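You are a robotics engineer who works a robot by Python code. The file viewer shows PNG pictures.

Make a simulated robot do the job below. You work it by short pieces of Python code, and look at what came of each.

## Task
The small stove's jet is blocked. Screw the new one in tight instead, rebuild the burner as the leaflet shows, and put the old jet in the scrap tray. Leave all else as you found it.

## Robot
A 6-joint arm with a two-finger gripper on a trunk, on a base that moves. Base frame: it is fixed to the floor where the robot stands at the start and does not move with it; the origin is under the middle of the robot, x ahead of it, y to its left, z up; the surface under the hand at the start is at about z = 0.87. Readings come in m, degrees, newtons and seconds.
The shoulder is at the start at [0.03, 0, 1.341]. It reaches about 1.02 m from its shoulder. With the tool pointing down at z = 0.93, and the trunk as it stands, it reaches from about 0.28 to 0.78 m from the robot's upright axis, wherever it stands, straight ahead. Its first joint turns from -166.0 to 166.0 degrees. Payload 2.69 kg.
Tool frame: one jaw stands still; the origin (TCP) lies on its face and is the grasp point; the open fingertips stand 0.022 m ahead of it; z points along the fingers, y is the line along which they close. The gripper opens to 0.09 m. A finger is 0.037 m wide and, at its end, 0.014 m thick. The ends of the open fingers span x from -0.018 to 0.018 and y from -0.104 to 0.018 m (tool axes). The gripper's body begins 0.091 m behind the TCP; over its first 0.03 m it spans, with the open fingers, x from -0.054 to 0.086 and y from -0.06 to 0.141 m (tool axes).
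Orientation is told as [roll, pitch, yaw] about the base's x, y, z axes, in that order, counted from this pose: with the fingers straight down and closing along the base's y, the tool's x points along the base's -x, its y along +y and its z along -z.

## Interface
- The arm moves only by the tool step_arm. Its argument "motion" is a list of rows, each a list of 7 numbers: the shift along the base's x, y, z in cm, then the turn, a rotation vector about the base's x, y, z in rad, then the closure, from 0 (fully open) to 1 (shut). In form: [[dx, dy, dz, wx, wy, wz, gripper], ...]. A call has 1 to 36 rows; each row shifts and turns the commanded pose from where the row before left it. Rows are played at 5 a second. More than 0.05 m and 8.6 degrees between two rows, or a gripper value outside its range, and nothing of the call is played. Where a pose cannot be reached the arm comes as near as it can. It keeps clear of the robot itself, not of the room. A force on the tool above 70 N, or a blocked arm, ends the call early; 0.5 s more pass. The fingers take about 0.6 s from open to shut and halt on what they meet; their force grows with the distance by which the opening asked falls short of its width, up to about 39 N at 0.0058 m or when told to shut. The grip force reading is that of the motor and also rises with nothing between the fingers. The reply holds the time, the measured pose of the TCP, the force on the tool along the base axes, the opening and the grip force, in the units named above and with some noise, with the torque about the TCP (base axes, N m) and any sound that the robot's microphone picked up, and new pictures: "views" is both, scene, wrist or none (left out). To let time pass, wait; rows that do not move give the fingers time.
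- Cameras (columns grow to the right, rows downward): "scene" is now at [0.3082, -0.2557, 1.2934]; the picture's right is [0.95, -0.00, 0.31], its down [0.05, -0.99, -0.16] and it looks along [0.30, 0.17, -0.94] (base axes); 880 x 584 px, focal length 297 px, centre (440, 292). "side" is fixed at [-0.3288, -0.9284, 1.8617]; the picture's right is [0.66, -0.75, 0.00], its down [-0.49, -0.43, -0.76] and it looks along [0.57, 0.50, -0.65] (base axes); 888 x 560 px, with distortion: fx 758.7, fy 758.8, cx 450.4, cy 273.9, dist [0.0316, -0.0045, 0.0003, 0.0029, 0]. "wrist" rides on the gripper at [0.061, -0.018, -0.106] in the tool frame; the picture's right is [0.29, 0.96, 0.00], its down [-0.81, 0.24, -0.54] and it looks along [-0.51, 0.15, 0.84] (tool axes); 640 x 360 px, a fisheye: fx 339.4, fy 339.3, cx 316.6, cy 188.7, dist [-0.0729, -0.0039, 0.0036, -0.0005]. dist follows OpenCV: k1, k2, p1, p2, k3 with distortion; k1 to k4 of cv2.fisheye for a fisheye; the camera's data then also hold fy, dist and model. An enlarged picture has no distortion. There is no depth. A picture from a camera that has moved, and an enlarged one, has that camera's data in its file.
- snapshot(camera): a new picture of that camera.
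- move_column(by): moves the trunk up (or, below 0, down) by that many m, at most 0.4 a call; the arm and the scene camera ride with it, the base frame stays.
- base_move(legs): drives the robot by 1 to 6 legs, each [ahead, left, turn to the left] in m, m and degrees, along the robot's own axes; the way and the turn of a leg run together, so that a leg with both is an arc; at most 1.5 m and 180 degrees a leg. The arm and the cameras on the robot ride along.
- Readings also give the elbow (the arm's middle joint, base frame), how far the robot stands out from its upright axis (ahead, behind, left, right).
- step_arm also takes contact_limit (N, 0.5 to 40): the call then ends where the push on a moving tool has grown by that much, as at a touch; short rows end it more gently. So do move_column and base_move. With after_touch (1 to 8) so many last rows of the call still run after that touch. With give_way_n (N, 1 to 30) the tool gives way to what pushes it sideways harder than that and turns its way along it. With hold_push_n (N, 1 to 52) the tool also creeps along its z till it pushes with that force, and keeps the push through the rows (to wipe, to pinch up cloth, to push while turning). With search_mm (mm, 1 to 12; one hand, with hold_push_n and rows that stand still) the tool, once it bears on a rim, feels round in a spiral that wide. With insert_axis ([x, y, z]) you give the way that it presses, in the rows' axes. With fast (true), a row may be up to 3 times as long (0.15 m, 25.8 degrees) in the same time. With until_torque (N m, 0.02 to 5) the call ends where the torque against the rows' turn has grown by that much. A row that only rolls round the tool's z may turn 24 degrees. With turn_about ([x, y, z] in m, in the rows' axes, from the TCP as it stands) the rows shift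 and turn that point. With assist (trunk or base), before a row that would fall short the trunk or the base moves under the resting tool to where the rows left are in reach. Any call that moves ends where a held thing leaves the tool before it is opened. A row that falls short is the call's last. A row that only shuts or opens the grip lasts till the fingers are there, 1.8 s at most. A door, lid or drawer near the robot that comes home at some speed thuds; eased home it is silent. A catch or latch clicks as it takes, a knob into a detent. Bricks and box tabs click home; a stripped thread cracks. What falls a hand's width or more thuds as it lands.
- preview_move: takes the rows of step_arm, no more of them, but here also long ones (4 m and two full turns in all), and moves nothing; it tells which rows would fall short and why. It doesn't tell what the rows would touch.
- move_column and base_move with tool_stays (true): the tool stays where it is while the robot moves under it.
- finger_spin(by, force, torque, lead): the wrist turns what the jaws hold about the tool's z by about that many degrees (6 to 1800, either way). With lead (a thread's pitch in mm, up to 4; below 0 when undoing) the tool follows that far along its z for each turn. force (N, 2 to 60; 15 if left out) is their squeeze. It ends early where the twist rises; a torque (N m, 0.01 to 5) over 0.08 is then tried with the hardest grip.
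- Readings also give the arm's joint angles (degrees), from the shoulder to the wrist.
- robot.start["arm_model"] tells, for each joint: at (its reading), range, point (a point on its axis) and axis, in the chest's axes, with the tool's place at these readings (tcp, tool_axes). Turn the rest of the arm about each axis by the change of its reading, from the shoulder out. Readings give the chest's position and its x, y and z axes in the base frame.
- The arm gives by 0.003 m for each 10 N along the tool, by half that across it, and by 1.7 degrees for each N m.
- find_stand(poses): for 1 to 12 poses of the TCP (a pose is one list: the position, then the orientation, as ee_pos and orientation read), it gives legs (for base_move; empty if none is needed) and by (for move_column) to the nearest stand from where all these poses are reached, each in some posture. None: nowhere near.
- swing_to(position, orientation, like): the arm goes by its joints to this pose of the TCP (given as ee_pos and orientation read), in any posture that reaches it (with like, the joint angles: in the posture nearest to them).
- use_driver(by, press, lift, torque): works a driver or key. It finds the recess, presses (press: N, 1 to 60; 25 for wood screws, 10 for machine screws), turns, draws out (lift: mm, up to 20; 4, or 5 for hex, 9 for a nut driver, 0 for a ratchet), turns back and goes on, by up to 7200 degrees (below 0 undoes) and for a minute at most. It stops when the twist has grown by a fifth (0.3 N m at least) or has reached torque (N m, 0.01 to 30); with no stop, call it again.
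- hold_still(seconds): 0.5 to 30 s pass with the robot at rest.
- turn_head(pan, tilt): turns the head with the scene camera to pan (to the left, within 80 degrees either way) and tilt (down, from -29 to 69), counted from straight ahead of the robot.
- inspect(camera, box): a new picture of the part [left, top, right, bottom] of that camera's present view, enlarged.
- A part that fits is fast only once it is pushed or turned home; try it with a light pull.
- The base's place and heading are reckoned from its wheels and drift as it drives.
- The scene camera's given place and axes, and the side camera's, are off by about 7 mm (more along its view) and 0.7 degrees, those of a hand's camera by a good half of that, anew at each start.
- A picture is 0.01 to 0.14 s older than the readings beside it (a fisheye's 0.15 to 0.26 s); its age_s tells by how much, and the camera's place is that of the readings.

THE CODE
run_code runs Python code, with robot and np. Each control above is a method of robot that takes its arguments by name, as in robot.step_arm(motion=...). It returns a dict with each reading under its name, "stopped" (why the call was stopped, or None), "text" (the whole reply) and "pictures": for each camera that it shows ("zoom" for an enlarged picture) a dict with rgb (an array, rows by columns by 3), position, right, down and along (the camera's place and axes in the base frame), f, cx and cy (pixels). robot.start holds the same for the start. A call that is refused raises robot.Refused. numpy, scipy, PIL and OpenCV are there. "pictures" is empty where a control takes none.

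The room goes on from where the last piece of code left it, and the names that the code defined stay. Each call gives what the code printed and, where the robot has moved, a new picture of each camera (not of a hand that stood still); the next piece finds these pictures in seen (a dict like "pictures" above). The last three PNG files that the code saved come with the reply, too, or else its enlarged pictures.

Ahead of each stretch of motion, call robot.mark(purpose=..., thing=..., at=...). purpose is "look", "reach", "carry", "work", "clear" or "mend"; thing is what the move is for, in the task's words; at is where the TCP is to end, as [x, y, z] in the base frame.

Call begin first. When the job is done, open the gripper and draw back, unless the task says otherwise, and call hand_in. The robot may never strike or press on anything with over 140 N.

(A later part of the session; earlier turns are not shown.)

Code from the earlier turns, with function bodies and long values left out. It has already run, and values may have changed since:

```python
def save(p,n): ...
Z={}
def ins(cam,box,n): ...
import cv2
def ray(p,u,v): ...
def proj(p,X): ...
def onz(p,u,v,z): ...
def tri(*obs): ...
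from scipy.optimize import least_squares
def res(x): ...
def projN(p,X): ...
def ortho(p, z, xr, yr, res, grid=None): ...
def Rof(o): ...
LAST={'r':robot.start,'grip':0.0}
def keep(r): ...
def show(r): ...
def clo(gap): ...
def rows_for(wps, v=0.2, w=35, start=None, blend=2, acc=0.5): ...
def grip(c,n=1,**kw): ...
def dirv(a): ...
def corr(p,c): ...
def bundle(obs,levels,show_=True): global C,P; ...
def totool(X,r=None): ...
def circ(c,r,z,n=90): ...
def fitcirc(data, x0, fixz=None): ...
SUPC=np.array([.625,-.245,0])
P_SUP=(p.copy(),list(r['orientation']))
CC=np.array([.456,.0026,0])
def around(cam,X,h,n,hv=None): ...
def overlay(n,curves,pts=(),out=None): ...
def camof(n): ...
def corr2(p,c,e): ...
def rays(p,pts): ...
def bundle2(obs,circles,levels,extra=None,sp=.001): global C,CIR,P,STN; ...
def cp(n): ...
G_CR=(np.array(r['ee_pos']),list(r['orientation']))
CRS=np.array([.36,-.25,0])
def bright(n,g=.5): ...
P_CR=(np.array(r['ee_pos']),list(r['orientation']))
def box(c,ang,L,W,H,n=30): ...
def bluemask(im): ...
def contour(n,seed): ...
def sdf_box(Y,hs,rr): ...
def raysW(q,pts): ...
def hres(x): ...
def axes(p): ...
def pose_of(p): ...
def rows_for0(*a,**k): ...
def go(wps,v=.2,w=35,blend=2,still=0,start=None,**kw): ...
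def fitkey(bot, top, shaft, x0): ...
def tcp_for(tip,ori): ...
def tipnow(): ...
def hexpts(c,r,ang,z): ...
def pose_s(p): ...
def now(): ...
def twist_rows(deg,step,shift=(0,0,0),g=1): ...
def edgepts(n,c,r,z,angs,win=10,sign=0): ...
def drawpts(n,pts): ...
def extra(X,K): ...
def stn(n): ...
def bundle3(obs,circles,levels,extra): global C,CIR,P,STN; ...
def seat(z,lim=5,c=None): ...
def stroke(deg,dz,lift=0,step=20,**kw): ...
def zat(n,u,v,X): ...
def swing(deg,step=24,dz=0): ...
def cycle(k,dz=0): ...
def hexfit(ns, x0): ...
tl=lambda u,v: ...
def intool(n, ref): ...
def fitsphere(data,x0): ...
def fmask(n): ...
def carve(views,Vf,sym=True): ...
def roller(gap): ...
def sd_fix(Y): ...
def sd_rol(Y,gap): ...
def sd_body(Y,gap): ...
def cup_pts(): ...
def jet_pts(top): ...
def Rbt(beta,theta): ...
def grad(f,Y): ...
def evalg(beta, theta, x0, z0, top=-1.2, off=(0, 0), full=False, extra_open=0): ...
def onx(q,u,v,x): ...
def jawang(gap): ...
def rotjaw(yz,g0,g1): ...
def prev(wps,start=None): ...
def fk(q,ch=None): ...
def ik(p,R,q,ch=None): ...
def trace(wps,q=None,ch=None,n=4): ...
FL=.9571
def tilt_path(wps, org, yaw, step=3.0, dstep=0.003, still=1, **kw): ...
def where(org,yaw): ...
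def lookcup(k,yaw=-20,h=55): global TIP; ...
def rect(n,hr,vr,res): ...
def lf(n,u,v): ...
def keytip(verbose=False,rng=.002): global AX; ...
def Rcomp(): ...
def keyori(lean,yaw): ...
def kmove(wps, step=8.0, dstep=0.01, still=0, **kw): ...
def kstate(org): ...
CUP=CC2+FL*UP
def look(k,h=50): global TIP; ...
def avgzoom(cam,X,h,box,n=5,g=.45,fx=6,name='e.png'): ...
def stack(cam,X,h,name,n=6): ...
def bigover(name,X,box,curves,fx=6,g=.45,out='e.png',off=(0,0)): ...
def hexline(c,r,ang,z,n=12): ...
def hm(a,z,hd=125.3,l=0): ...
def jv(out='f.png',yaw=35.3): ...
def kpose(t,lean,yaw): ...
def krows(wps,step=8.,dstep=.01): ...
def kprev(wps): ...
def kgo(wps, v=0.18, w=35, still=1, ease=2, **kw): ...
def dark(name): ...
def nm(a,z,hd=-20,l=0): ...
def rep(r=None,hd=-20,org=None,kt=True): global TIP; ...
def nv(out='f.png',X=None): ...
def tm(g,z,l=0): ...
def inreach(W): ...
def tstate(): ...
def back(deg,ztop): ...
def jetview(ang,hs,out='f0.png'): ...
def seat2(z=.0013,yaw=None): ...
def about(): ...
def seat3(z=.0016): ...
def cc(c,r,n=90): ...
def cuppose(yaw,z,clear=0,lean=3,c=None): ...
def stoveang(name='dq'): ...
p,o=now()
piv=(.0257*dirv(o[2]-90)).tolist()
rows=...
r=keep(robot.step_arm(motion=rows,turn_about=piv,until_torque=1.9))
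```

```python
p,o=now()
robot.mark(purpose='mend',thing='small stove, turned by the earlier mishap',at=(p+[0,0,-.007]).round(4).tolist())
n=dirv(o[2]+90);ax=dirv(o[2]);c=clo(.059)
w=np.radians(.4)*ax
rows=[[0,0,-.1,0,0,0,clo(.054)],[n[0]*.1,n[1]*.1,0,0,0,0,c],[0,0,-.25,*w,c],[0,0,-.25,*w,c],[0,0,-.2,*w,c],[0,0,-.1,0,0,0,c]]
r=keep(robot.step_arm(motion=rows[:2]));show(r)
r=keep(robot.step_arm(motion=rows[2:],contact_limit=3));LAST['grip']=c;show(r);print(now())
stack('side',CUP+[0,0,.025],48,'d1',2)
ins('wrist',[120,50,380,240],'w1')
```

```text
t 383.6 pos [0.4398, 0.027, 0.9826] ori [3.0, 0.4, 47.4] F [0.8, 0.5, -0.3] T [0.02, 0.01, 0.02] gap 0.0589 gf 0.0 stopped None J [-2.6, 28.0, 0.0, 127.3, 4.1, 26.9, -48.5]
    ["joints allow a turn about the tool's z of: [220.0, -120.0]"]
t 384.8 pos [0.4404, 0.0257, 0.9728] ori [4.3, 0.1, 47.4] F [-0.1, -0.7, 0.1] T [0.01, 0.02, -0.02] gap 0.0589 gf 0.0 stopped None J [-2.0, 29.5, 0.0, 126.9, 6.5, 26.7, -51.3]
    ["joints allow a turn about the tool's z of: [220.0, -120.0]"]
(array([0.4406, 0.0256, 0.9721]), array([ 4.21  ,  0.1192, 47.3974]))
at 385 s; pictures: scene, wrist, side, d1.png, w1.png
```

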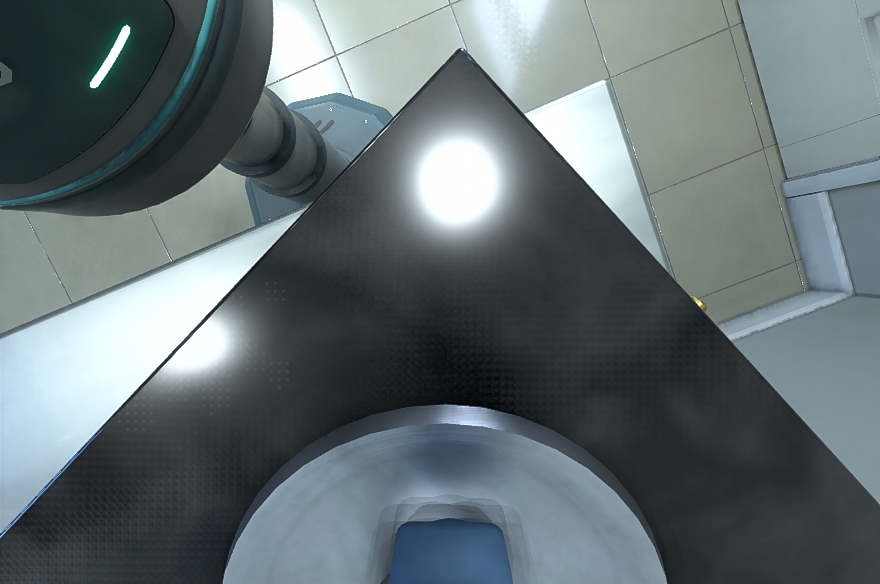

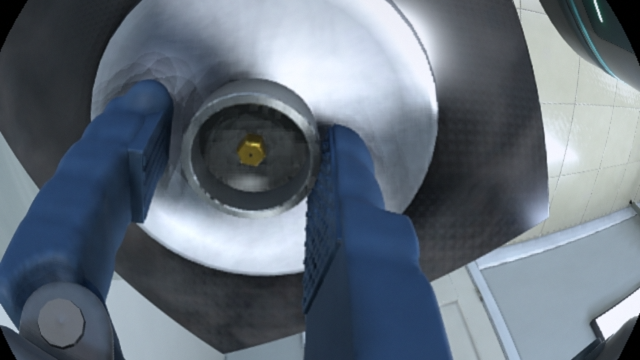

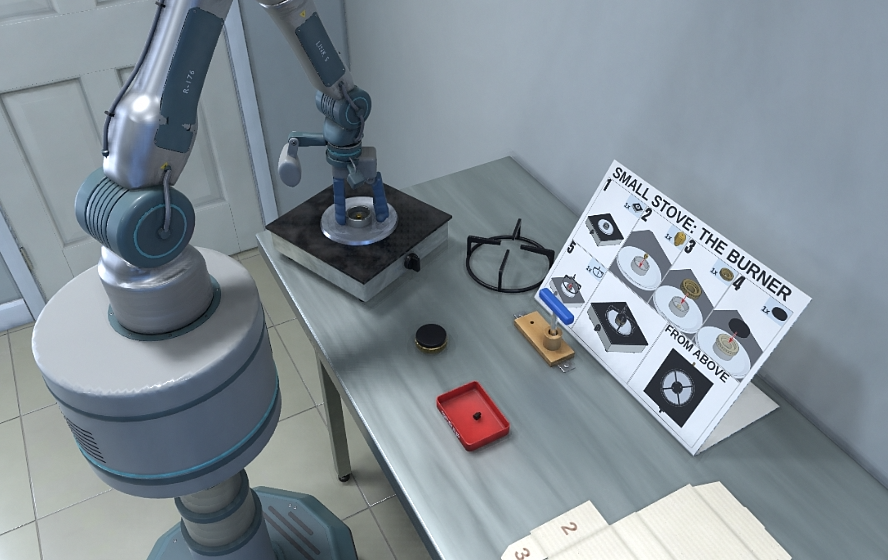

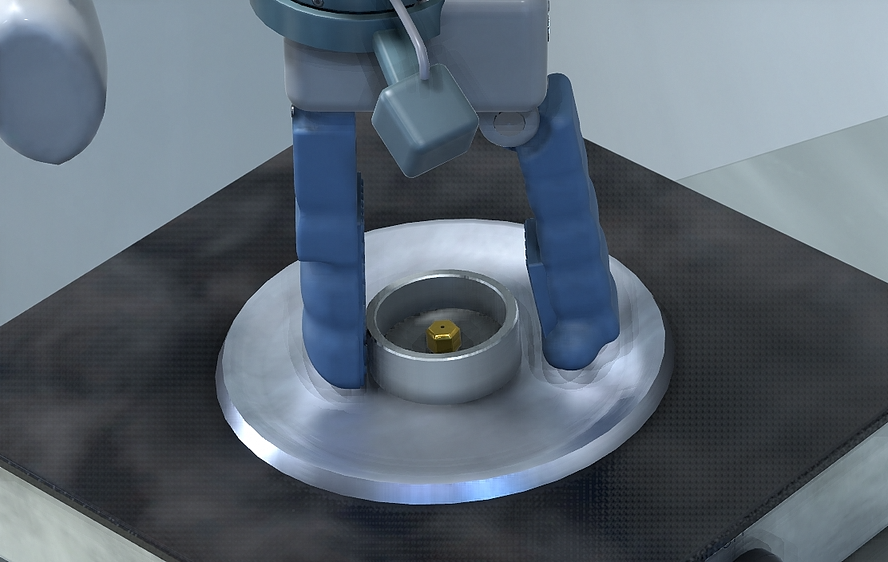

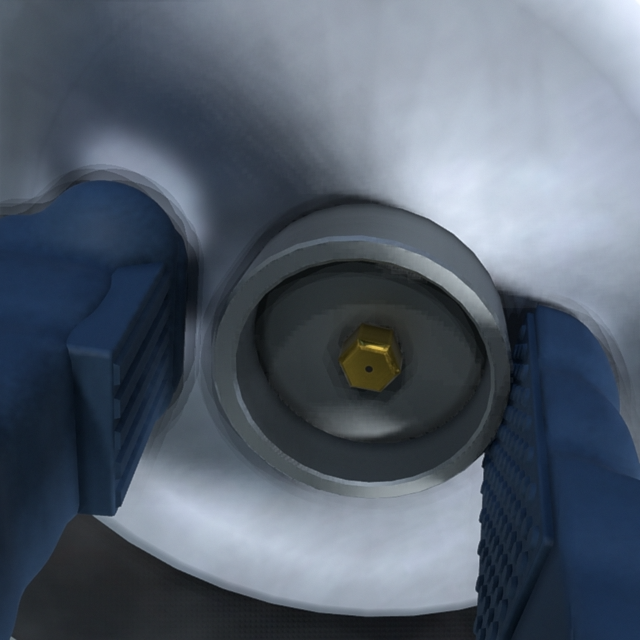

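```python
p,o=now();X=onz(cp('w1'),369,369,.9655);print('jet top',X,'in tool',Rof(o).T@(X-p))
r=keep(robot.step_arm(motion=[[0,0,0,0,0,0,clo(.053)],[0,0,0,0,0,0,1]]));LAST['grip']=1;show(r);print(now())
F=np.array(r['wrist_force'])
rows=[[F[0]*.015,F[1]*.015,.2,0,0,0,1]]+[[0,0,.2,0,0,0,1]]*3+[[0,0,.1,0,0,0,1]]+[[0]*6+[1]]*2
r=keep(robot.step_arm(motion=rows));show(r);print(now())
stack('side',CUP+[0,0,.025],48,'d1',2)
around('side',CUP+[0,0,-.03],130,'d3',90)
```

```text
jet top [0.4578 0.0088 0.9655] in tool [ 0.0007 -0.0244  0.0048]
t 386.4 pos [0.4403, 0.0252, 0.9725] ori [4.1, 0.2, 47.6] F [-0.4, 1.0, 1.0] T [0.19, 0.04, 0.21] gap 0.0502 gf 38.7 stopped None J [-2.1, 29.6, 0.0, 126.9, 6.1, 26.7, -51.0]
    ['mean force: [-0.37, -0.44, 0.14]', "joints allow a turn about the tool's z of: [220.0, -120.0]"]
(array([0.4405, 0.0252, 0.9718]), array([ 4.1301,  0.2727, 47.4609]))
t 387.9 pos [0.4414, 0.0265, 0.9739] ori [4.9, 0.3, 47.5] F [-0.3, 1.1, -22.3] T [0.12, 0.15, 0.0] gap 0.0507 gf 38.7 stopped None J [-1.9, 29.3, 0.0, 126.8, 6.7, 27.5, -51.6]
    ['mean force: [0.21, 0.02, -22.19]', "joints allow a turn about the tool's z of: [220.0, -120.0]"]
(array([0.4405, 0.0257, 0.973 ]), array([ 4.7173,  0.3602, 47.5054]))
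at 388 s; pictures: scene, wrist, side, d1.png, d3.png
```

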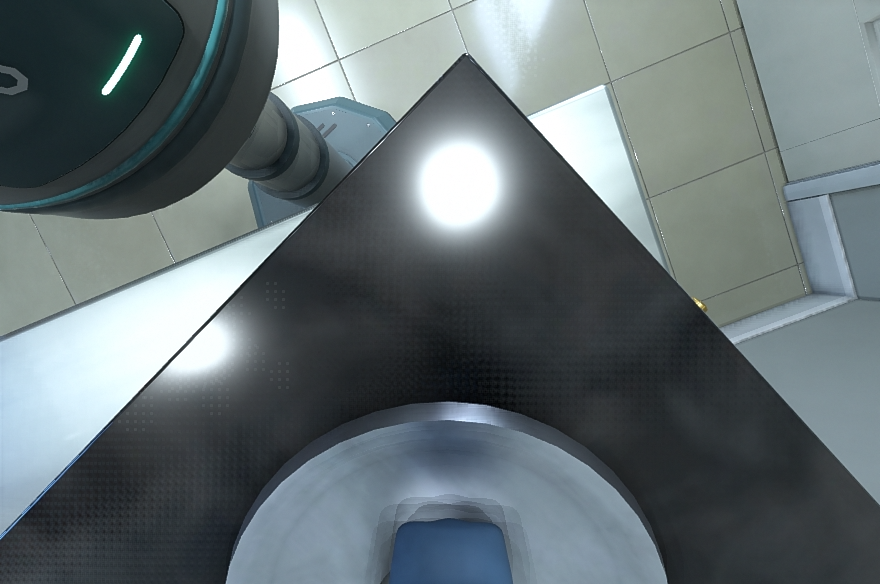

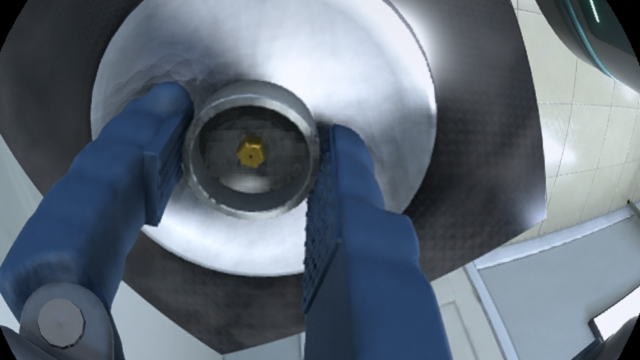

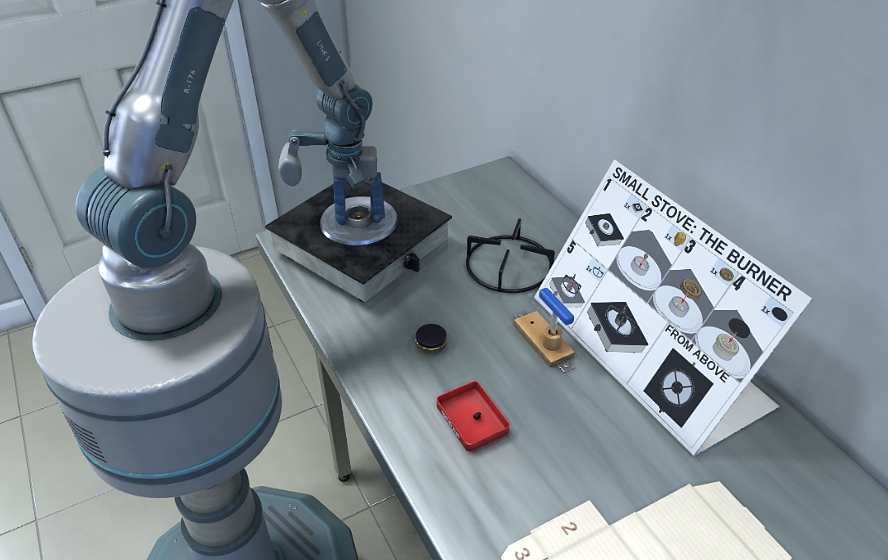

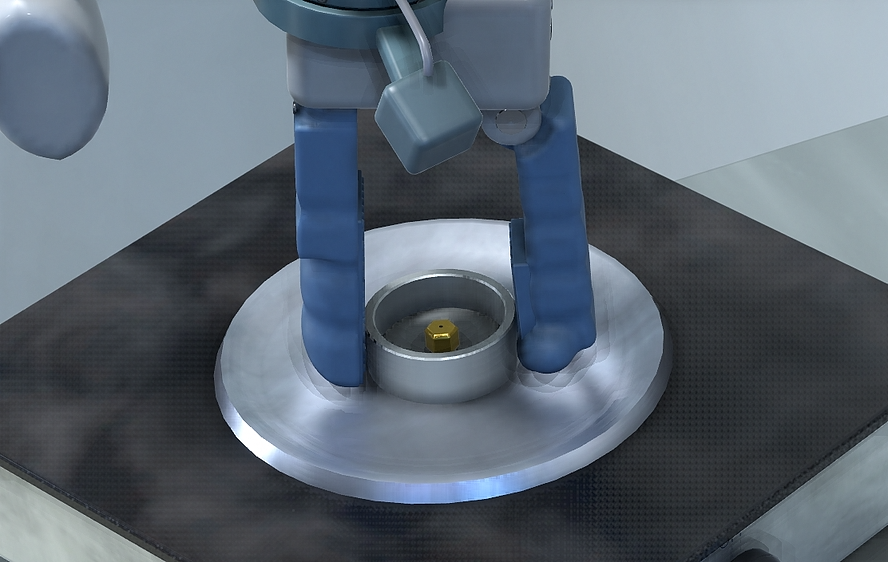

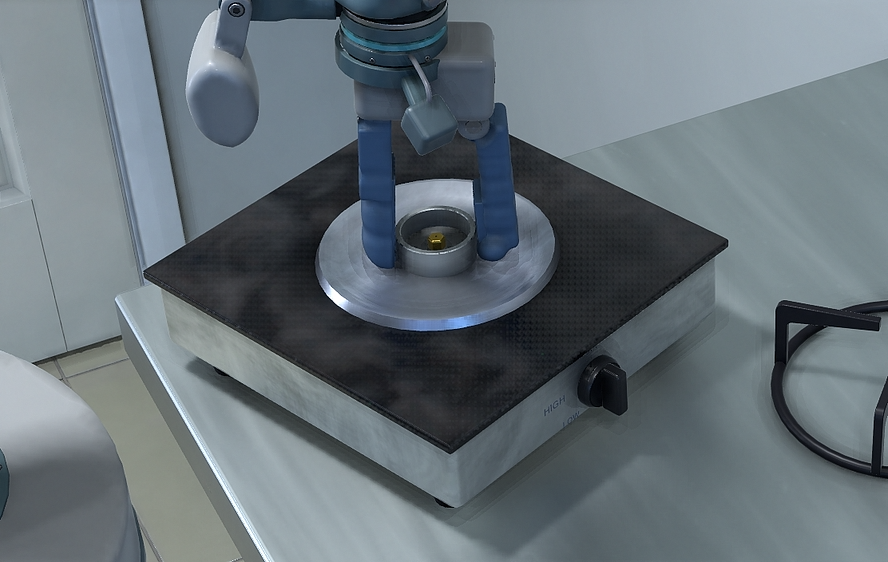

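```python
p,o=now();piv=(.0252*dirv(o[2]-90)).tolist()
robot.mark(purpose='mend',thing='small stove, turned by the earlier mishap',at=cuppose(-65,.974,0,4,(.4548,.0034))[0].round(4).tolist())
rows=[[0,0,.12,0,0,0,1],[0,0,.1,0,0,-np.radians(1),1],[0,0,0,0,0,-np.radians(2.5),1]]+[[0,0,0,0,0,-np.radians(4),1]]*5+[[0,0,0,0,0,-np.radians(2),1]]
r=keep(robot.step_arm(motion=rows,turn_about=piv,until_torque=1.2));show(r);print(now());print(stoveang())
```

```text
t 390.8 pos [0.4489, 0.0331, 0.9836] ori [4.8, 0.2, 22.5] F [0.6, -0.1, -4.8] T [-0.02, -0.02, 0.35] gap 0.0512 gf 38.9 stopped None J [-2.1, 28.4, 0.0, 126.2, 9.5, 27.4, -28.8]
    ["joints allow a turn about the tool's z of: [200.0, -140.0]"]
(array([0.4491, 0.0321, 0.9828]), array([ 4.6771,  0.2192, 22.3158]))
stove [47.9823  0.4572  0.0036 -3.25  ]
(np.float64(0.4572), np.float64(0.0036000000000000008), np.float64(-3.25))
at 391 s; pictures: scene, wrist, side, dq.png, oq.png
```

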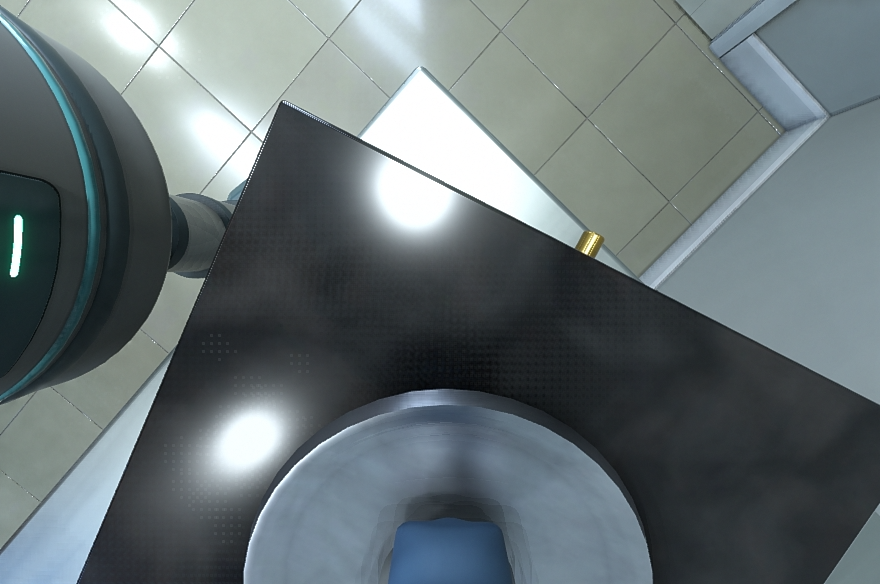

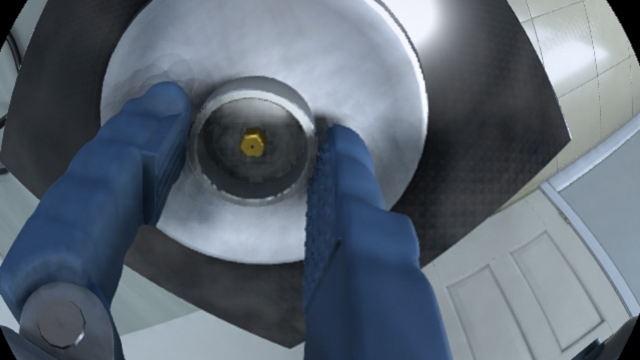

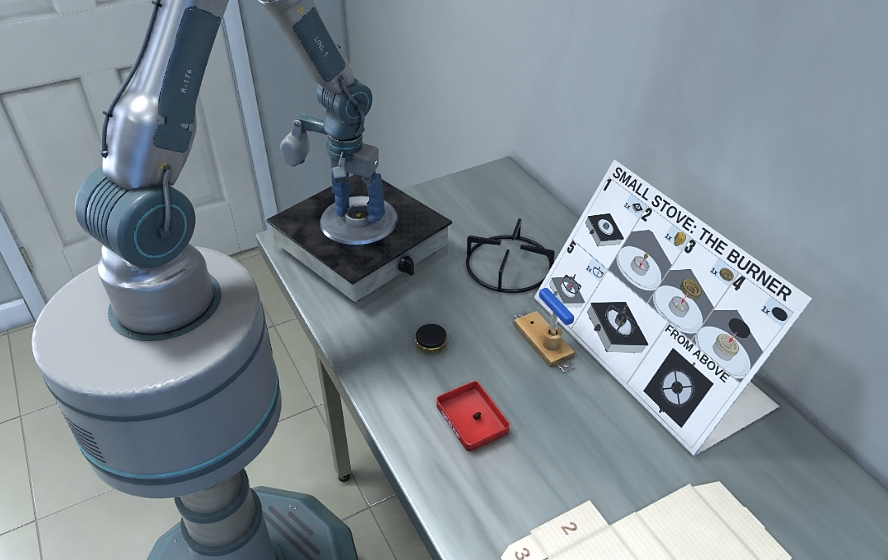

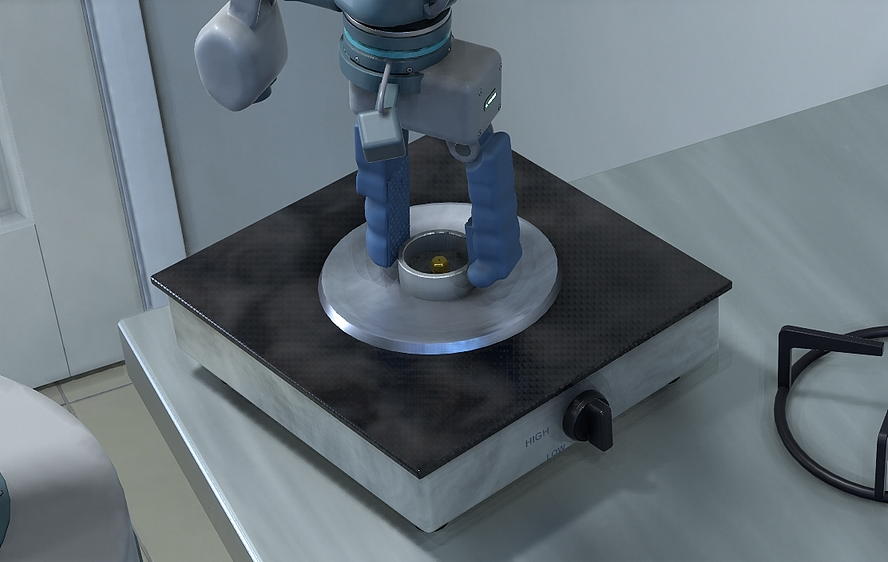

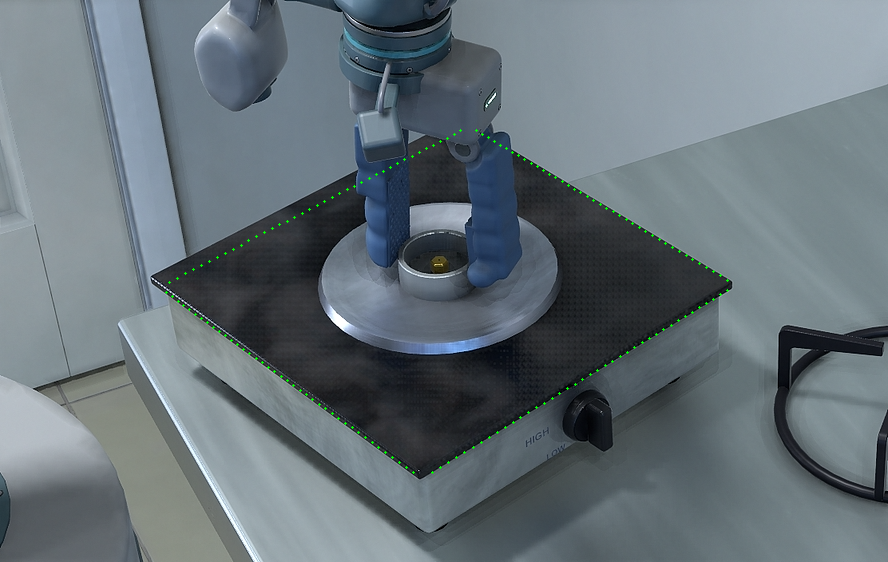

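```python
q=cp('s0');K=[onz(q,*uv,.949) for uv in[(425,118.5),(691.5,382),(168.5,418)]]
for k in K:
    d=k-CUP;print(k,np.hypot(*d[:2]),np.degrees(np.arctan2(d[1],d[0])))
print(np.linalg.norm(K[0]-K[1]),np.linalg.norm(K[0]-K[2]))
q=cp('d_before');Kd=[onz(q,*uv,.949) for uv in[(148,277),(466,446),(733,236)]]
for k in Kd:
    d=k-CUP;print(k,np.hypot(*d[:2]),np.degrees(np.arctan2(d[1],d[0])))
print(np.linalg.norm(Kd[0]-Kd[1]),np.linalg.norm(Kd[1]-Kd[2]))
print('feet',[onz(q,*uv,.869) for uv in[(228,379),(458,506)]])
q=cp('s2')
print('support',[onz(q,*uv,.873) for uv in[(603,450),(715,358),(790,390),(650,520)]],[onz(q,*uv,.92) for uv in[(868,424),(670,576),(828,574),(645,392)]])
print('crown',onz(q,607,147,.90),'leaflet',onz(q,581,443,.869),onz(q,72,464,.869),'holder',onz(q,560,392,.872))
print(SUPC,P_SUP,CRS)
ins('side',[230,130,620,380],'d4')
```

```text
[0.3237 0.1316 0.949 ] 0.18446384702707516 137.7476752615839
[0.5816 0.1502 0.949 ] 0.18726865454274325 49.60291692725253
[ 0.3422 -0.1378  0.949 ] 0.18724311651710154 -129.07790501404654
0.25857253698238675 0.2700226017568279
[0.3217 0.1319 0.949 ] 0.1860984707437065 138.08592456397923
[ 0.3427 -0.1352  0.949 ] 0.18488695158753146 -129.45669232813958
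[ 0.5989 -0.1172  0.949 ] 0.1865880452024042 -41.96017229404588
0.26789238368320234 0.2568746002973421
feet [array([0.3446, 0.0982, 0.869 ]), array([ 0.3597, -0.1023,  0.869 ])]
support [array([ 0.5936, -0.3238,  0.873 ]), array([ 0.5441, -0.215 ,  0.873 ]), array([ 0.5948, -0.1592,  0.873 ]), array([ 0.6777, -0.3007,  0.873 ])] [array([ 0.5946, -0.1611,  0.92  ]), array([ 0.6692, -0.3184,  0.92  ]), array([ 0.7119, -0.2035,  0.92  ]), array([ 0.5172, -0.303 ,  0.92  ])]
crown [ 0.3584 -0.2773  0.9   ] leaflet [ 0.5839 -0.339   0.869 ] [ 0.4505 -0.7531  0.869 ] holder [ 0.5293 -0.3442  0.872 ]
[ 0.625 -0.245  0.   ] (array([ 0.5754, -0.264 ,  0.9192]), [-0.5, -0.2, 25.1]) [ 0.36 -0.25  0.  ]
at 391 s; pictures: d4.png
```

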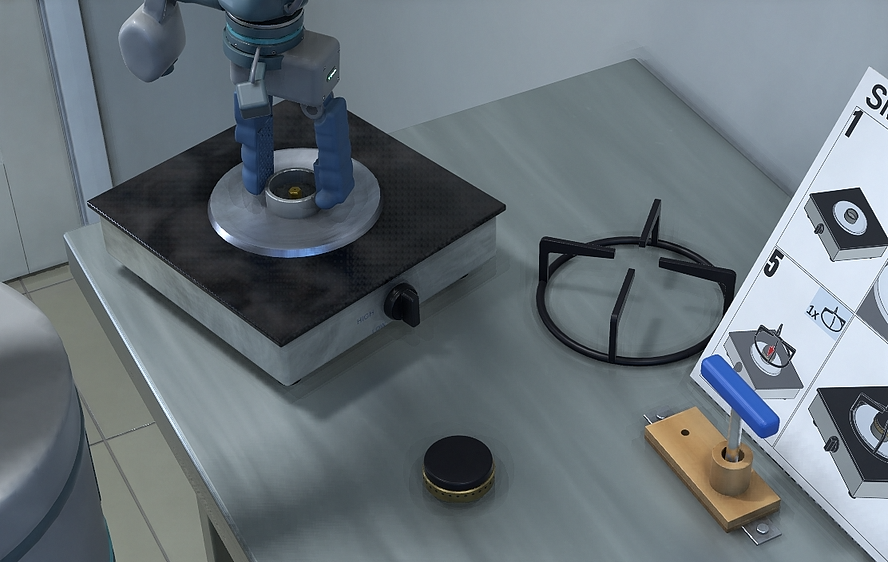

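```python
from scipy.optimize import brentq,fsolve,minimize,differential_evolution
import itertools,time
HB,HA,FT=.135,.129,.102   # half length along the knob's heading, half width, feet
FEET=np.array([[FT,FT],[-FT,FT],[-FT,-FT],[FT,-FT]])
def twist(cp_,fd,mut=.6,h=.077):
    # body-frame velocity of the centre per radian of clockwise turn, for a push at cp_ along fd
    def fun(x):
        v=np.array([x[0]+FEET[:,1],x[1]-FEET[:,0]]).T   # omega=-1
        Fm=x[2];N=.25+Fm*h*(FEET@fd)/(4*FT**2)
        f=-mut*N[:,None]*v/np.sqrt((v**2).sum(1)+.012**2)[:,None]
        return [*(f.sum(0)+Fm*fd),((FEET[:,0]*f[:,1]-FEET[:,1]*f[:,0]).sum()+Fm*(cp_[0]*fd[1]-cp_[1]*fd[0]))*7]
    s=least_squares(fun,[.15*fd[0],.15*fd[1],.4]);return s.x
def edge(k,back=.022):
    # edge k has outward normal at 90k from the knob; contact near the corner that gives a clockwise turn
    n=dirv(90*k)[:2];t=dirv(90*k-90)[:2];dn,dt=(HB,HA) if k%2==0 else (HA,HB)
    return n*dn+t*(dt-back),n,t
for phi in(-15,0,10,20,30):
    c_,n,t=edge(0);fd=-n*np.cos(np.radians(phi))+t*np.sin(np.radians(phi))
    x=twist(c_,fd);print(phi,'cross',c_[0]*fd[1]-c_[1]*fd[0],'v/rad',x[:2],np.hypot(*x[:2]),np.degrees(np.arctan2(x[1],x[0])),'F/W',x[2])
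```

```text
-15 cross -0.06841349232409003 v/rad [-0.2086  0.0107] 0.2088680017031809 177.06114392752184 F/W 0.5064392652350228
0 cross -0.10700000000000001 v/rad [-0.131  -0.0725] 0.14972513592116454 -151.02098722533654 F/W 0.428086739374404
10 cross -0.12881693355734186 v/rad [-0.1102 -0.0924] 0.14379834298201563 -140.02371897073724 F/W 0.3812031433972032
20 cross -0.1467198297730575 v/rad [-0.1048 -0.0973] 0.14303963418732368 -137.12716738564163 F/W 0.3512672758511632
30 cross -0.16016471820493494 v/rad [-0.1014 -0.1002] 0.14256823147868591 -135.35887858048878 F/W 0.33498094898256425
at 391 s; pictures: none, as the robot has not moved
```

```python
PHI=7
VB=[]
for k in range(4):
    c_,n,t=edge(k);fd=-n*np.cos(np.radians(PHI))+t*np.sin(np.radians(PHI));VB.append(twist(c_,fd)[:2])
def R2(a):a=np.radians(a);return np.array([[np.cos(a),-np.sin(a)],[np.sin(a),np.cos(a)]])
def pushpath(c,th,k,ang,n=12):
    v=VB[k];cor=np.array([v[1],-v[0]]);Pw=c+R2(th)@cor
    A=th-np.linspace(0,ang,n);return np.array([Pw-R2(a)@cor for a in A]),A
U2,V2=dirv(-20)[:2],dirv(70)[:2];C0=np.array([.4602,.0076]);GOAL=np.array([.4548,.0034])
OBS={'sup':(np.array([.625,-.243]),.094),'crown':(np.array([.3585,-.2775]),.03),'leaf':(np.array([.584,-.339]),.005),'hold':(np.array([.51,-.37]),.035)}
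def margins(c,th,obs):
    R=R2(th);ft=c+FEET@R.T-C0;m=[(ft@U2).min()+.175-.01,.167-.01-(ft@V2).max()]
    o=[]
    for nme in obs:
        pc,rad=OBS[nme];b=R.T@(pc-c);d=np.hypot(*np.maximum(np.abs(b)-[.129,.123],0))-rad
        dk=np.hypot(*(b-[.145,0]))-.02-rad;di=np.hypot(*(b-[-.145,0]))-.012-rad;o.append(min(d,dk,di))
    cor=c+np.array([[HB,HA],[-HB,HA],[-HB,-HA],[HB,-HA]])@R.T
    return min(m),min(o),.36-((cor-C0)@U2).max()
def evalseq(c,th,ks,angs,obs,detail=False):
    mm=[9,9,9];rmin=9;rmax=0
    for k,a in zip(ks,angs):
        Cs,As=pushpath(c,th,k,a,8);c_,n,t=edge(k)
        for cc_,aa in zip(Cs,As):
            mm=np.minimum(mm,margins(cc_,aa,obs));rr=np.hypot(*(cc_+R2(aa)@(c_+n*.008)));rmin=min(rmin,rr);rmax=max(rmax,rr)
        if detail:print(' push edge',k,'by %.1f'%a,'from',(c+R2(th)@c_).round(3),'to',(Cs[-1]+R2(As[-1])@c_).round(3),'centre',Cs[-1].round(3),'uv',((Cs[-1]-C0)@U2).round(3),((Cs[-1]-C0)@V2).round(3),'th %.1f'%As[-1])
        c,th=Cs[-1],As[-1]
    return c,th,mm,rmin,rmax
def best(c,th,npush,obs,top=3):
    out=[];tot=th-160
    for ks in itertools.product(range(4),repeat=npush):
        if any(ks[i]==ks[i+1] for i in range(npush-1)):continue
        def cost(a):
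            a=np.abs(a);e,t_,mm,r0,r1=evalseq(c,th,ks,a,obs)
            return np.hypot(*(e-GOAL))+abs(t_-160)*.002+5*max(0,.015-mm[0])+5*max(0,.02-mm[1])+5*max(0,-mm[2])+3*max(0,.31-r0)+3*max(0,r1-.8)
        a0=np.full(npush,tot/npush)
        if cost(a0)>.45:continue
        s=minimize(cost,a0,method='Nelder-Mead',options=dict(maxfev=200,initial_simplex=np.vstack([a0,a0+8*np.eye(npush)])));out.append((s.fun,ks,np.abs(s.x)))
    out.sort(key=lambda x:x[0])
    for f,ks,a in out[:top]:
        print('cost %.3f'%f,ks,a.round(1));e,t_,mm,r0,r1=evalseq(c,th,ks,a,obs,True);print('   err',(e-GOAL).round(3),'th %.1f'%t_,'margins',np.round(mm,3),'r',round(r0,3),round(r1,3))
    return out
p,o=now();X=onz(cp('s0'),433,407,.965)
Z['w2']=robot.snapshot(camera='wrist')['pictures']['wrist'];ins('wrist',[120,50,380,240],'w1')
c0=np.array([.4578,.009]);th0=266.8
t_=time.time()
for obs in(['sup','crown','leaf','hold'],['leaf','hold']):
    for npush in(2,3):
        print('==',obs,npush);best(c0,th0,npush,obs,2)
print(time.time()-t_)
```

```text
== ['sup', 'crown', 'leaf', 'hold'] 2
cost 0.244 (2, 0) [34.9 26.5]
 push edge 2 by 34.9 from [0.572 0.138] to [ 0.652 -0.033] centre [ 0.484 -0.073] uv 0.05 -0.068 th 231.9
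 push edge 0 by 26.5 from [ 0.317 -0.114] to [0.331 0.03 ] centre [ 0.499 -0.009] uv 0.042 -0.002 th 205.4
   err [ 0.044 -0.012] th 205.4 margins [ 0.015 -0.001  0.131] r 0.312 0.657
== ['sup', 'crown', 'leaf', 'hold'] 3
cost 0.094 (3, 2, 1) [19.5 26.4 26. ]
 push edge 3 by 19.5 from [0.335 0.129] to [0.426 0.184] centre [0.502 0.03 ] uv 0.031 0.035 th 247.3
 push edge 2 by 26.4 from [0.653 0.113] to [ 0.677 -0.029] centre [ 0.504 -0.036] uv 0.056 -0.026 th 220.8
 push edge 1 by 26.0 from [ 0.503 -0.207] to [ 0.369 -0.164] centre [ 0.445 -0.01 ] uv -0.008 -0.022 th 194.8
   err [-0.01  -0.013] th 194.8 margins [0.015 0.018 0.125] r 0.352 0.683
cost 0.168 (3, 2, 0) [19.5 26.4  9.7]
 push edge 3 by 19.5 from [0.335 0.129] to [0.426 0.184] centre [0.502 0.03 ] uv 0.031 0.035 th 247.3
 push edge 2 by 26.4 from [0.653 0.113] to [ 0.677 -0.029] centre [ 0.504 -0.036] uv 0.056 -0.026 th 220.8
 push edge 0 by 9.7 from [ 0.332 -0.043] to [0.34  0.009] centre [ 0.511 -0.012] uv 0.055 -0.001 th 211.2
   err [ 0.056 -0.016] th 211.2 margins [0.015 0.018 0.12 ] r 0.329 0.683
== ['leaf', 'hold'] 2
cost 0.100 (2, 1) [59.1 40.8]
 push edge 2 by 59.1 from [0.572 0.138] to [ 0.641 -0.165] centre [ 0.472 -0.133] uv 0.059 -0.128 th 207.7
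 push edge 1 by 40.8 from [ 0.432 -0.299] to [ 0.261 -0.163] centre [ 0.4   -0.063] uv -0.033 -0.087 th 166.9
   err [-0.055 -0.066] th 166.9 margins [0.019 0.068 0.115] r 0.31 0.668
cost 0.118 (2, 0) [55.5 51.3]
 push edge 2 by 55.5 from [0.572 0.138] to [ 0.646 -0.146] centre [ 0.475 -0.124] uv 0.059 -0.119 th 211.3
 push edge 0 by 51.3 from [ 0.304 -0.103] to [0.475 0.109] centre [ 0.565 -0.038] uv 0.114 -0.007 th 160.0
   err [ 0.11  -0.041] th 160.0 margins [0.029 0.067 0.109] r 0.316 0.668
== ['leaf', 'hold'] 3
cost 0.000 (2, 3, 1) [35.2 21.9 49.7]
 push edge 2 by 35.2 from [0.572 0.138] to [ 0.652 -0.035] centre [ 0.484 -0.074] uv 0.05 -0.069 th 231.6
 push edge 3 by 21.9 from [0.453 0.095] to [0.572 0.084] centre [ 0.538 -0.084] uv 0.104 -0.06 th 209.7
 push edge 1 by 49.7 from [ 0.504 -0.252] to [ 0.304 -0.079] centre [0.455 0.003] uv -0.004 -0.006 th 160.0
   err [-0. -0.] th 160.0 margins [0.029 0.082 0.07 ] r 0.314 0.657
cost 0.000 (2, 0, 1) [51.  21.9 33.9]
 push edge 2 by 51.0 from [0.572 0.138] to [ 0.651 -0.122] centre [ 0.479 -0.114] uv 0.059 -0.108 th 215.8
 push edge 0 by 21.9 from [ 0.306 -0.106] to [0.347 0.007] centre [ 0.503 -0.065] uv 0.065 -0.053 th 193.9
 push edge 1 by 33.9 from [ 0.425 -0.217] to [ 0.304 -0.079] centre [0.455 0.003] uv -0.004 -0.006 th 160.0
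   err [-0.  0.] th 160.0 margins [0.029 0.068 0.111] r 0.314 0.667
25.942854404449463
at 391 s; pictures: w1.png
```

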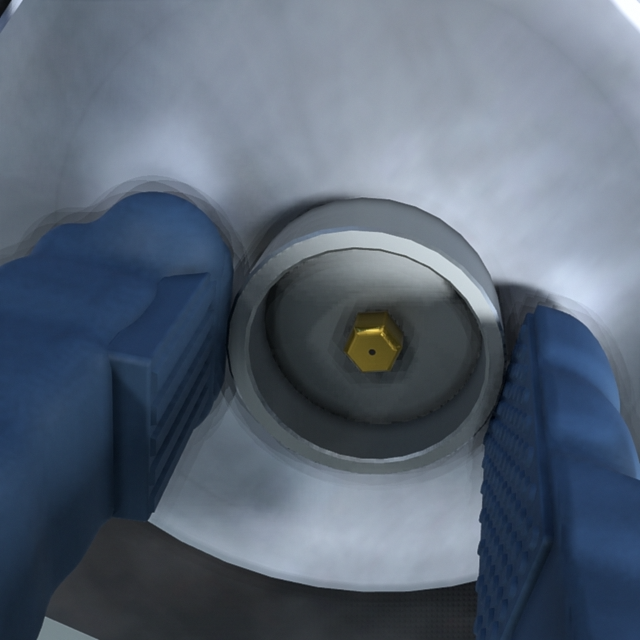

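```python
X=onz(cp('w1'),372,352,.9655);print('jet top',X)
p,o=now();n=dirv(o[2]+90)
CRC=np.array([.3585,-.2775,0])
def crownpose(c,yaw,z,clear=0):
    return np.array([c[0],c[1],z])+(.0287+clear)*dirv(yaw+90),[5,0,yaw]
h,oh=crownpose(CRC,60,.94,.003);c=clo(.074)
W=[(p+.002*n+[0,0,.001],None,clo(.062),.008),(p+.003*n+[0,0,.035],[5,0,24],c,.1),(np.array([.40,-.10,1.03]),[5,0,42],c),(h+[.01,.04,.06],[5,0,58],c),(h,oh,c,.12)]
r=prev([(w[0],w[1] or o) for w in W]+[crownpose(CRC,60,.8938)])
if 'every row' in r['text']:
    robot.mark(purpose='clear',thing='small stove',at=W[1][0].round(4).tolist())
    r=go(W[:2],blend=2)
    stack('scene',CUP,110,'s4',2)
    robot.mark(purpose='reach',thing='burner crown with its cap',at=crownpose(CRC,60,.8938)[0].round(4).tolist())
    r=go(W[2:],v=.22,blend=3,still=1)
    around('side',CRC+[0,0,.90],50,'d1');ins('wrist',[120,20,400,230],'w1')
```

```text
jet top [0.4584 0.0109 0.9655]
every row is in reach
t 392.7 pos [0.4501, 0.0358, 1.0188] ori [4.6, -0.1, 23.3] F [0.6, -0.7, 0.1] T [0.03, 0.01, 0.0] gap 0.074 gf 0.0 stopped None J [-2.4, 23.9, 0.0, 125.8, 8.2, 31.9, -27.9]
    ["joints allow a turn about the tool's z of: [200.0, -140.0]"]
  cam-pose [0.4491 0.0344 1.0171] [ 4.5497 -0.1081 23.2214]
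t 396.2 pos [0.3306, -0.2607, 0.9426] ori [5.2, -0.2, 60.2] F [0.6, -0.1, 0.7] T [0.02, 0.0, 0.02] gap 0.074 gf 0.0 stopped None J [40.5, 33.4, 0.0, 127.6, -1.8, 24.0, -99.1]
    ["joints allow a turn about the tool's z of: [270.0, -70.0]"]
  cam-pose [ 0.331  -0.2614  0.942 ] [ 5.1085 -0.1897 60.2074]
at 396 s; pictures: scene, wrist, side, s4.png, d1.png, w1.png
```

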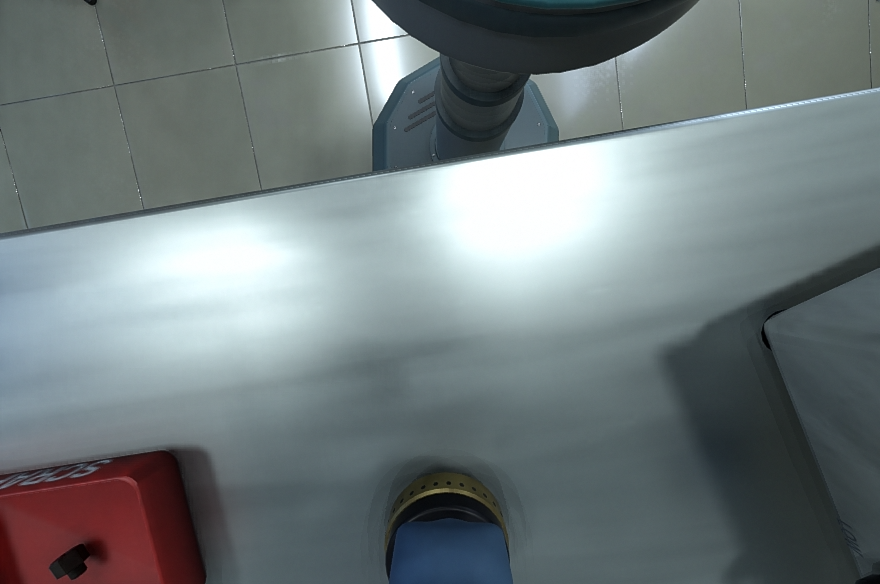

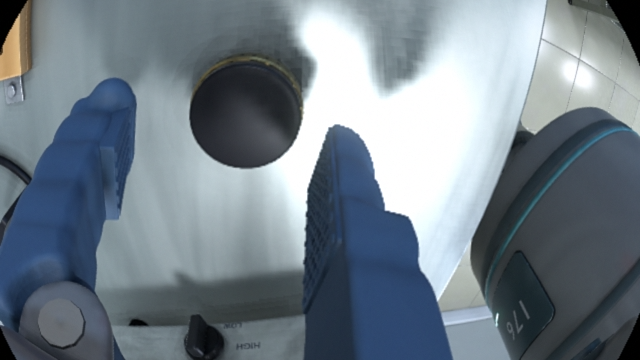

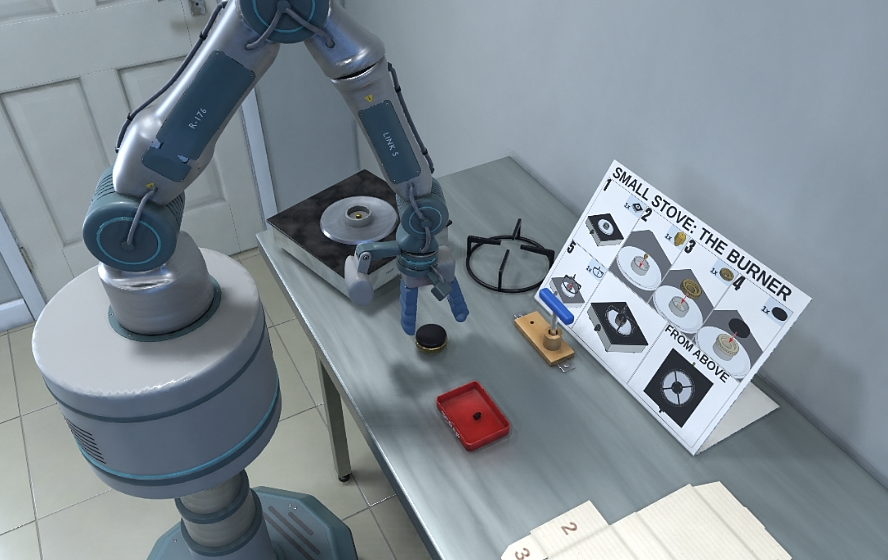

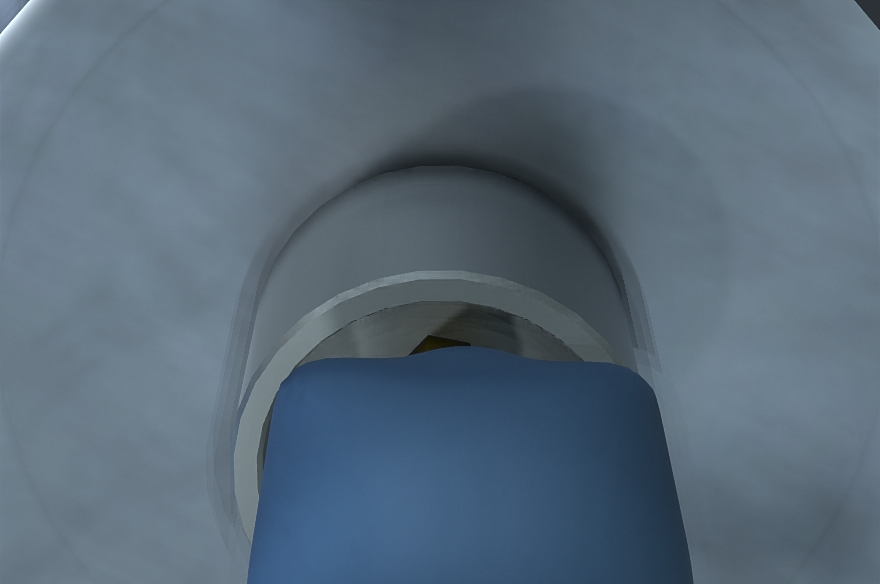

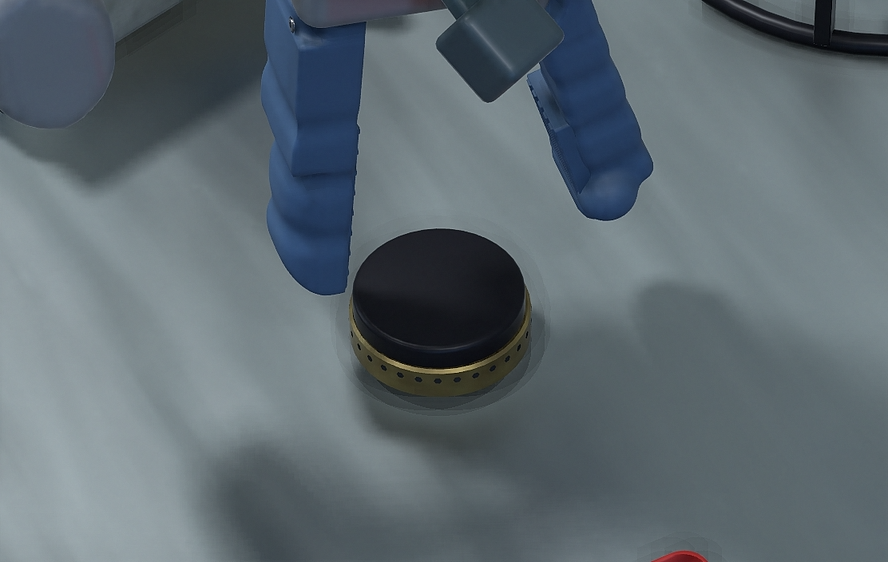

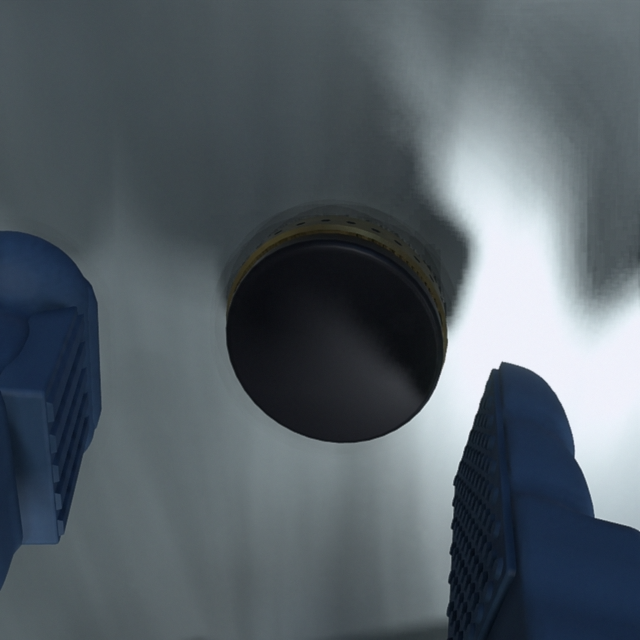

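```python
x,res=fitcirc([('s4',[(436,301),(380,309),(330,332),(500,309),(550,331),(580,355),(268,420),(259,460)])],[.458,.011,.0218],fixz=.9708);print('cup inner',x,res)
CUP2=np.array([x[0],x[1],FL])
overlay('s4',[circ(CUP2,.0218,.9708),circ(CUP2,.0258,.9698)],[],'o1')
stack('scene',CRC+[0,0,.888],80,'s5',2)
overlay('s5',[circ(CRC,.0287,.8765),circ(CRC,.0287,.888)],[],'o2')
overlay('w1',[circ(CRC,.0287,.888),circ(CRC,.0275,.898)],[],'o3')
print(G_CR,P_CR,CC)
```

```text
cup inner [0.4586 0.0108 0.0223] [-0.18  0.06  0.27 -0.13  0.03  0.09 -0.18  0.04]
(array([0.4564, 0.0292, 0.9883]), [4.9, -0.1, -0.1]) (array([ 0.3591, -0.2493,  0.8938]), [5.2, 0.2, 0.0]) [0.456  0.0026 0.    ]
at 396 s; pictures: s5.png, o2.png, o3.png
```

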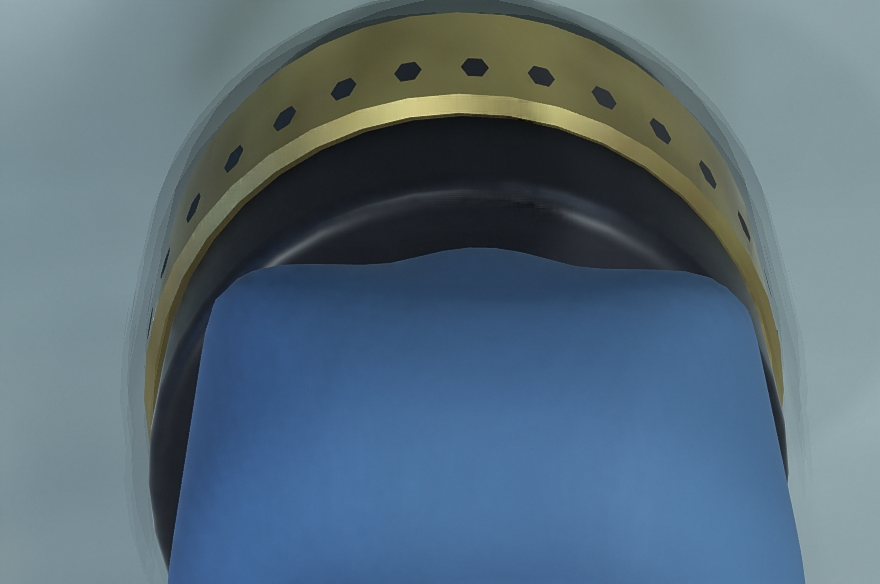

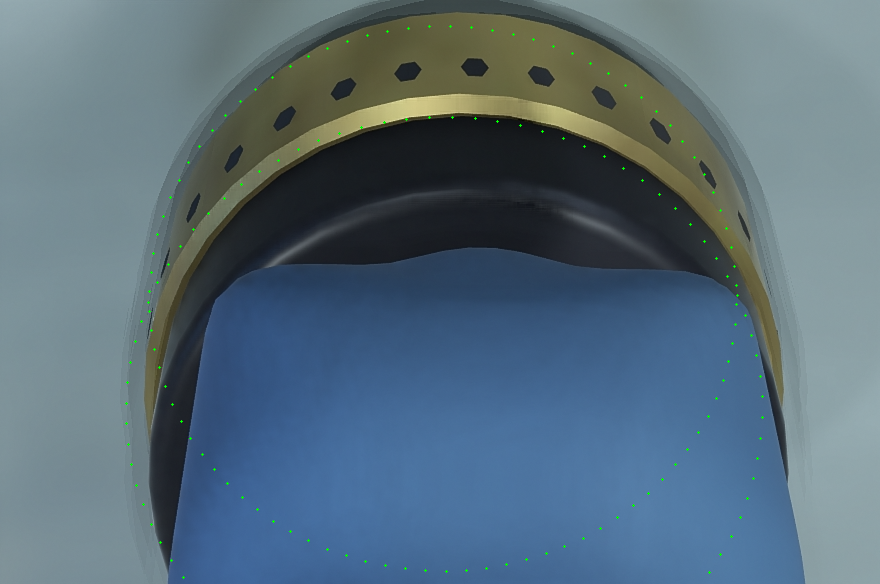

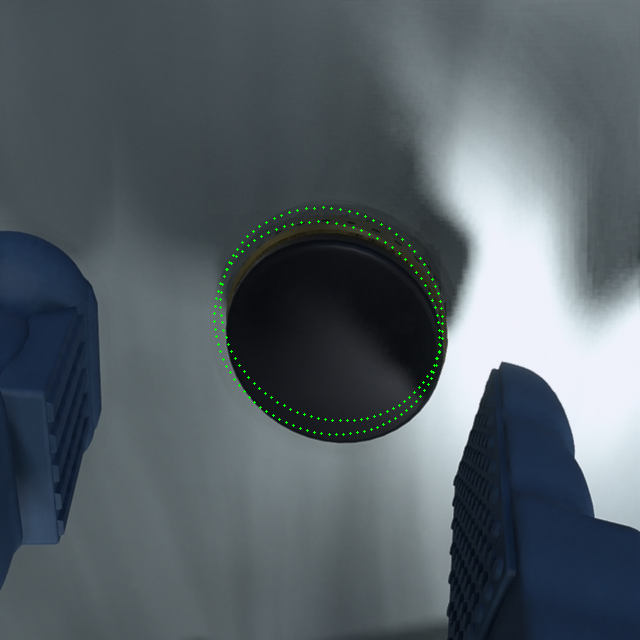

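```python
x,res=fitcirc([('s5',[(465,13),(400,17),(340,34),(280,68),(230,112),(530,20),(590,41),(650,78),(700,130)])],[.358,-.275,.0287],fixz=.876);print('crown lower edge',x,res)
x2,res=fitcirc([('s5',[(465,94),(400,99),(340,115),(280,148),(530,100),(590,119),(650,153),(700,198)])],[.358,-.275,.0287],fixz=.8868);print('crown upper edge',x2,res)
CRC=np.array([x[0],x[1],0]);p,o=now();print('in tool',Rof(o).T@(CRC+[0,0,.88]-p))
overlay('s5',[circ(CRC,x[2],.876),circ(CRC,x[2],.8868)],[],'o2')
overlay('w1',[circ(CRC,.0287,.888),circ(CRC,.0275,.898)],[],'o3')
overlay('s4',[circ(CUP2,.0222,.9708),circ(CUP2,.0258,.9698)],[],'o1')
```

```text
crown lower edge [ 0.3585 -0.2758  0.0289] [-0.1   0.03  0.08 -0.05  0.    0.03  0.    0.02 -0.01]
crown upper edge [ 0.3576 -0.2752  0.028 ] [-0.08 -0.02  0.09 -0.04  0.03  0.02 -0.01  0.  ]
in tool [-0.0009 -0.0364  0.059 ]
at 396 s; pictures: o2.png, o3.png, o1.png
```

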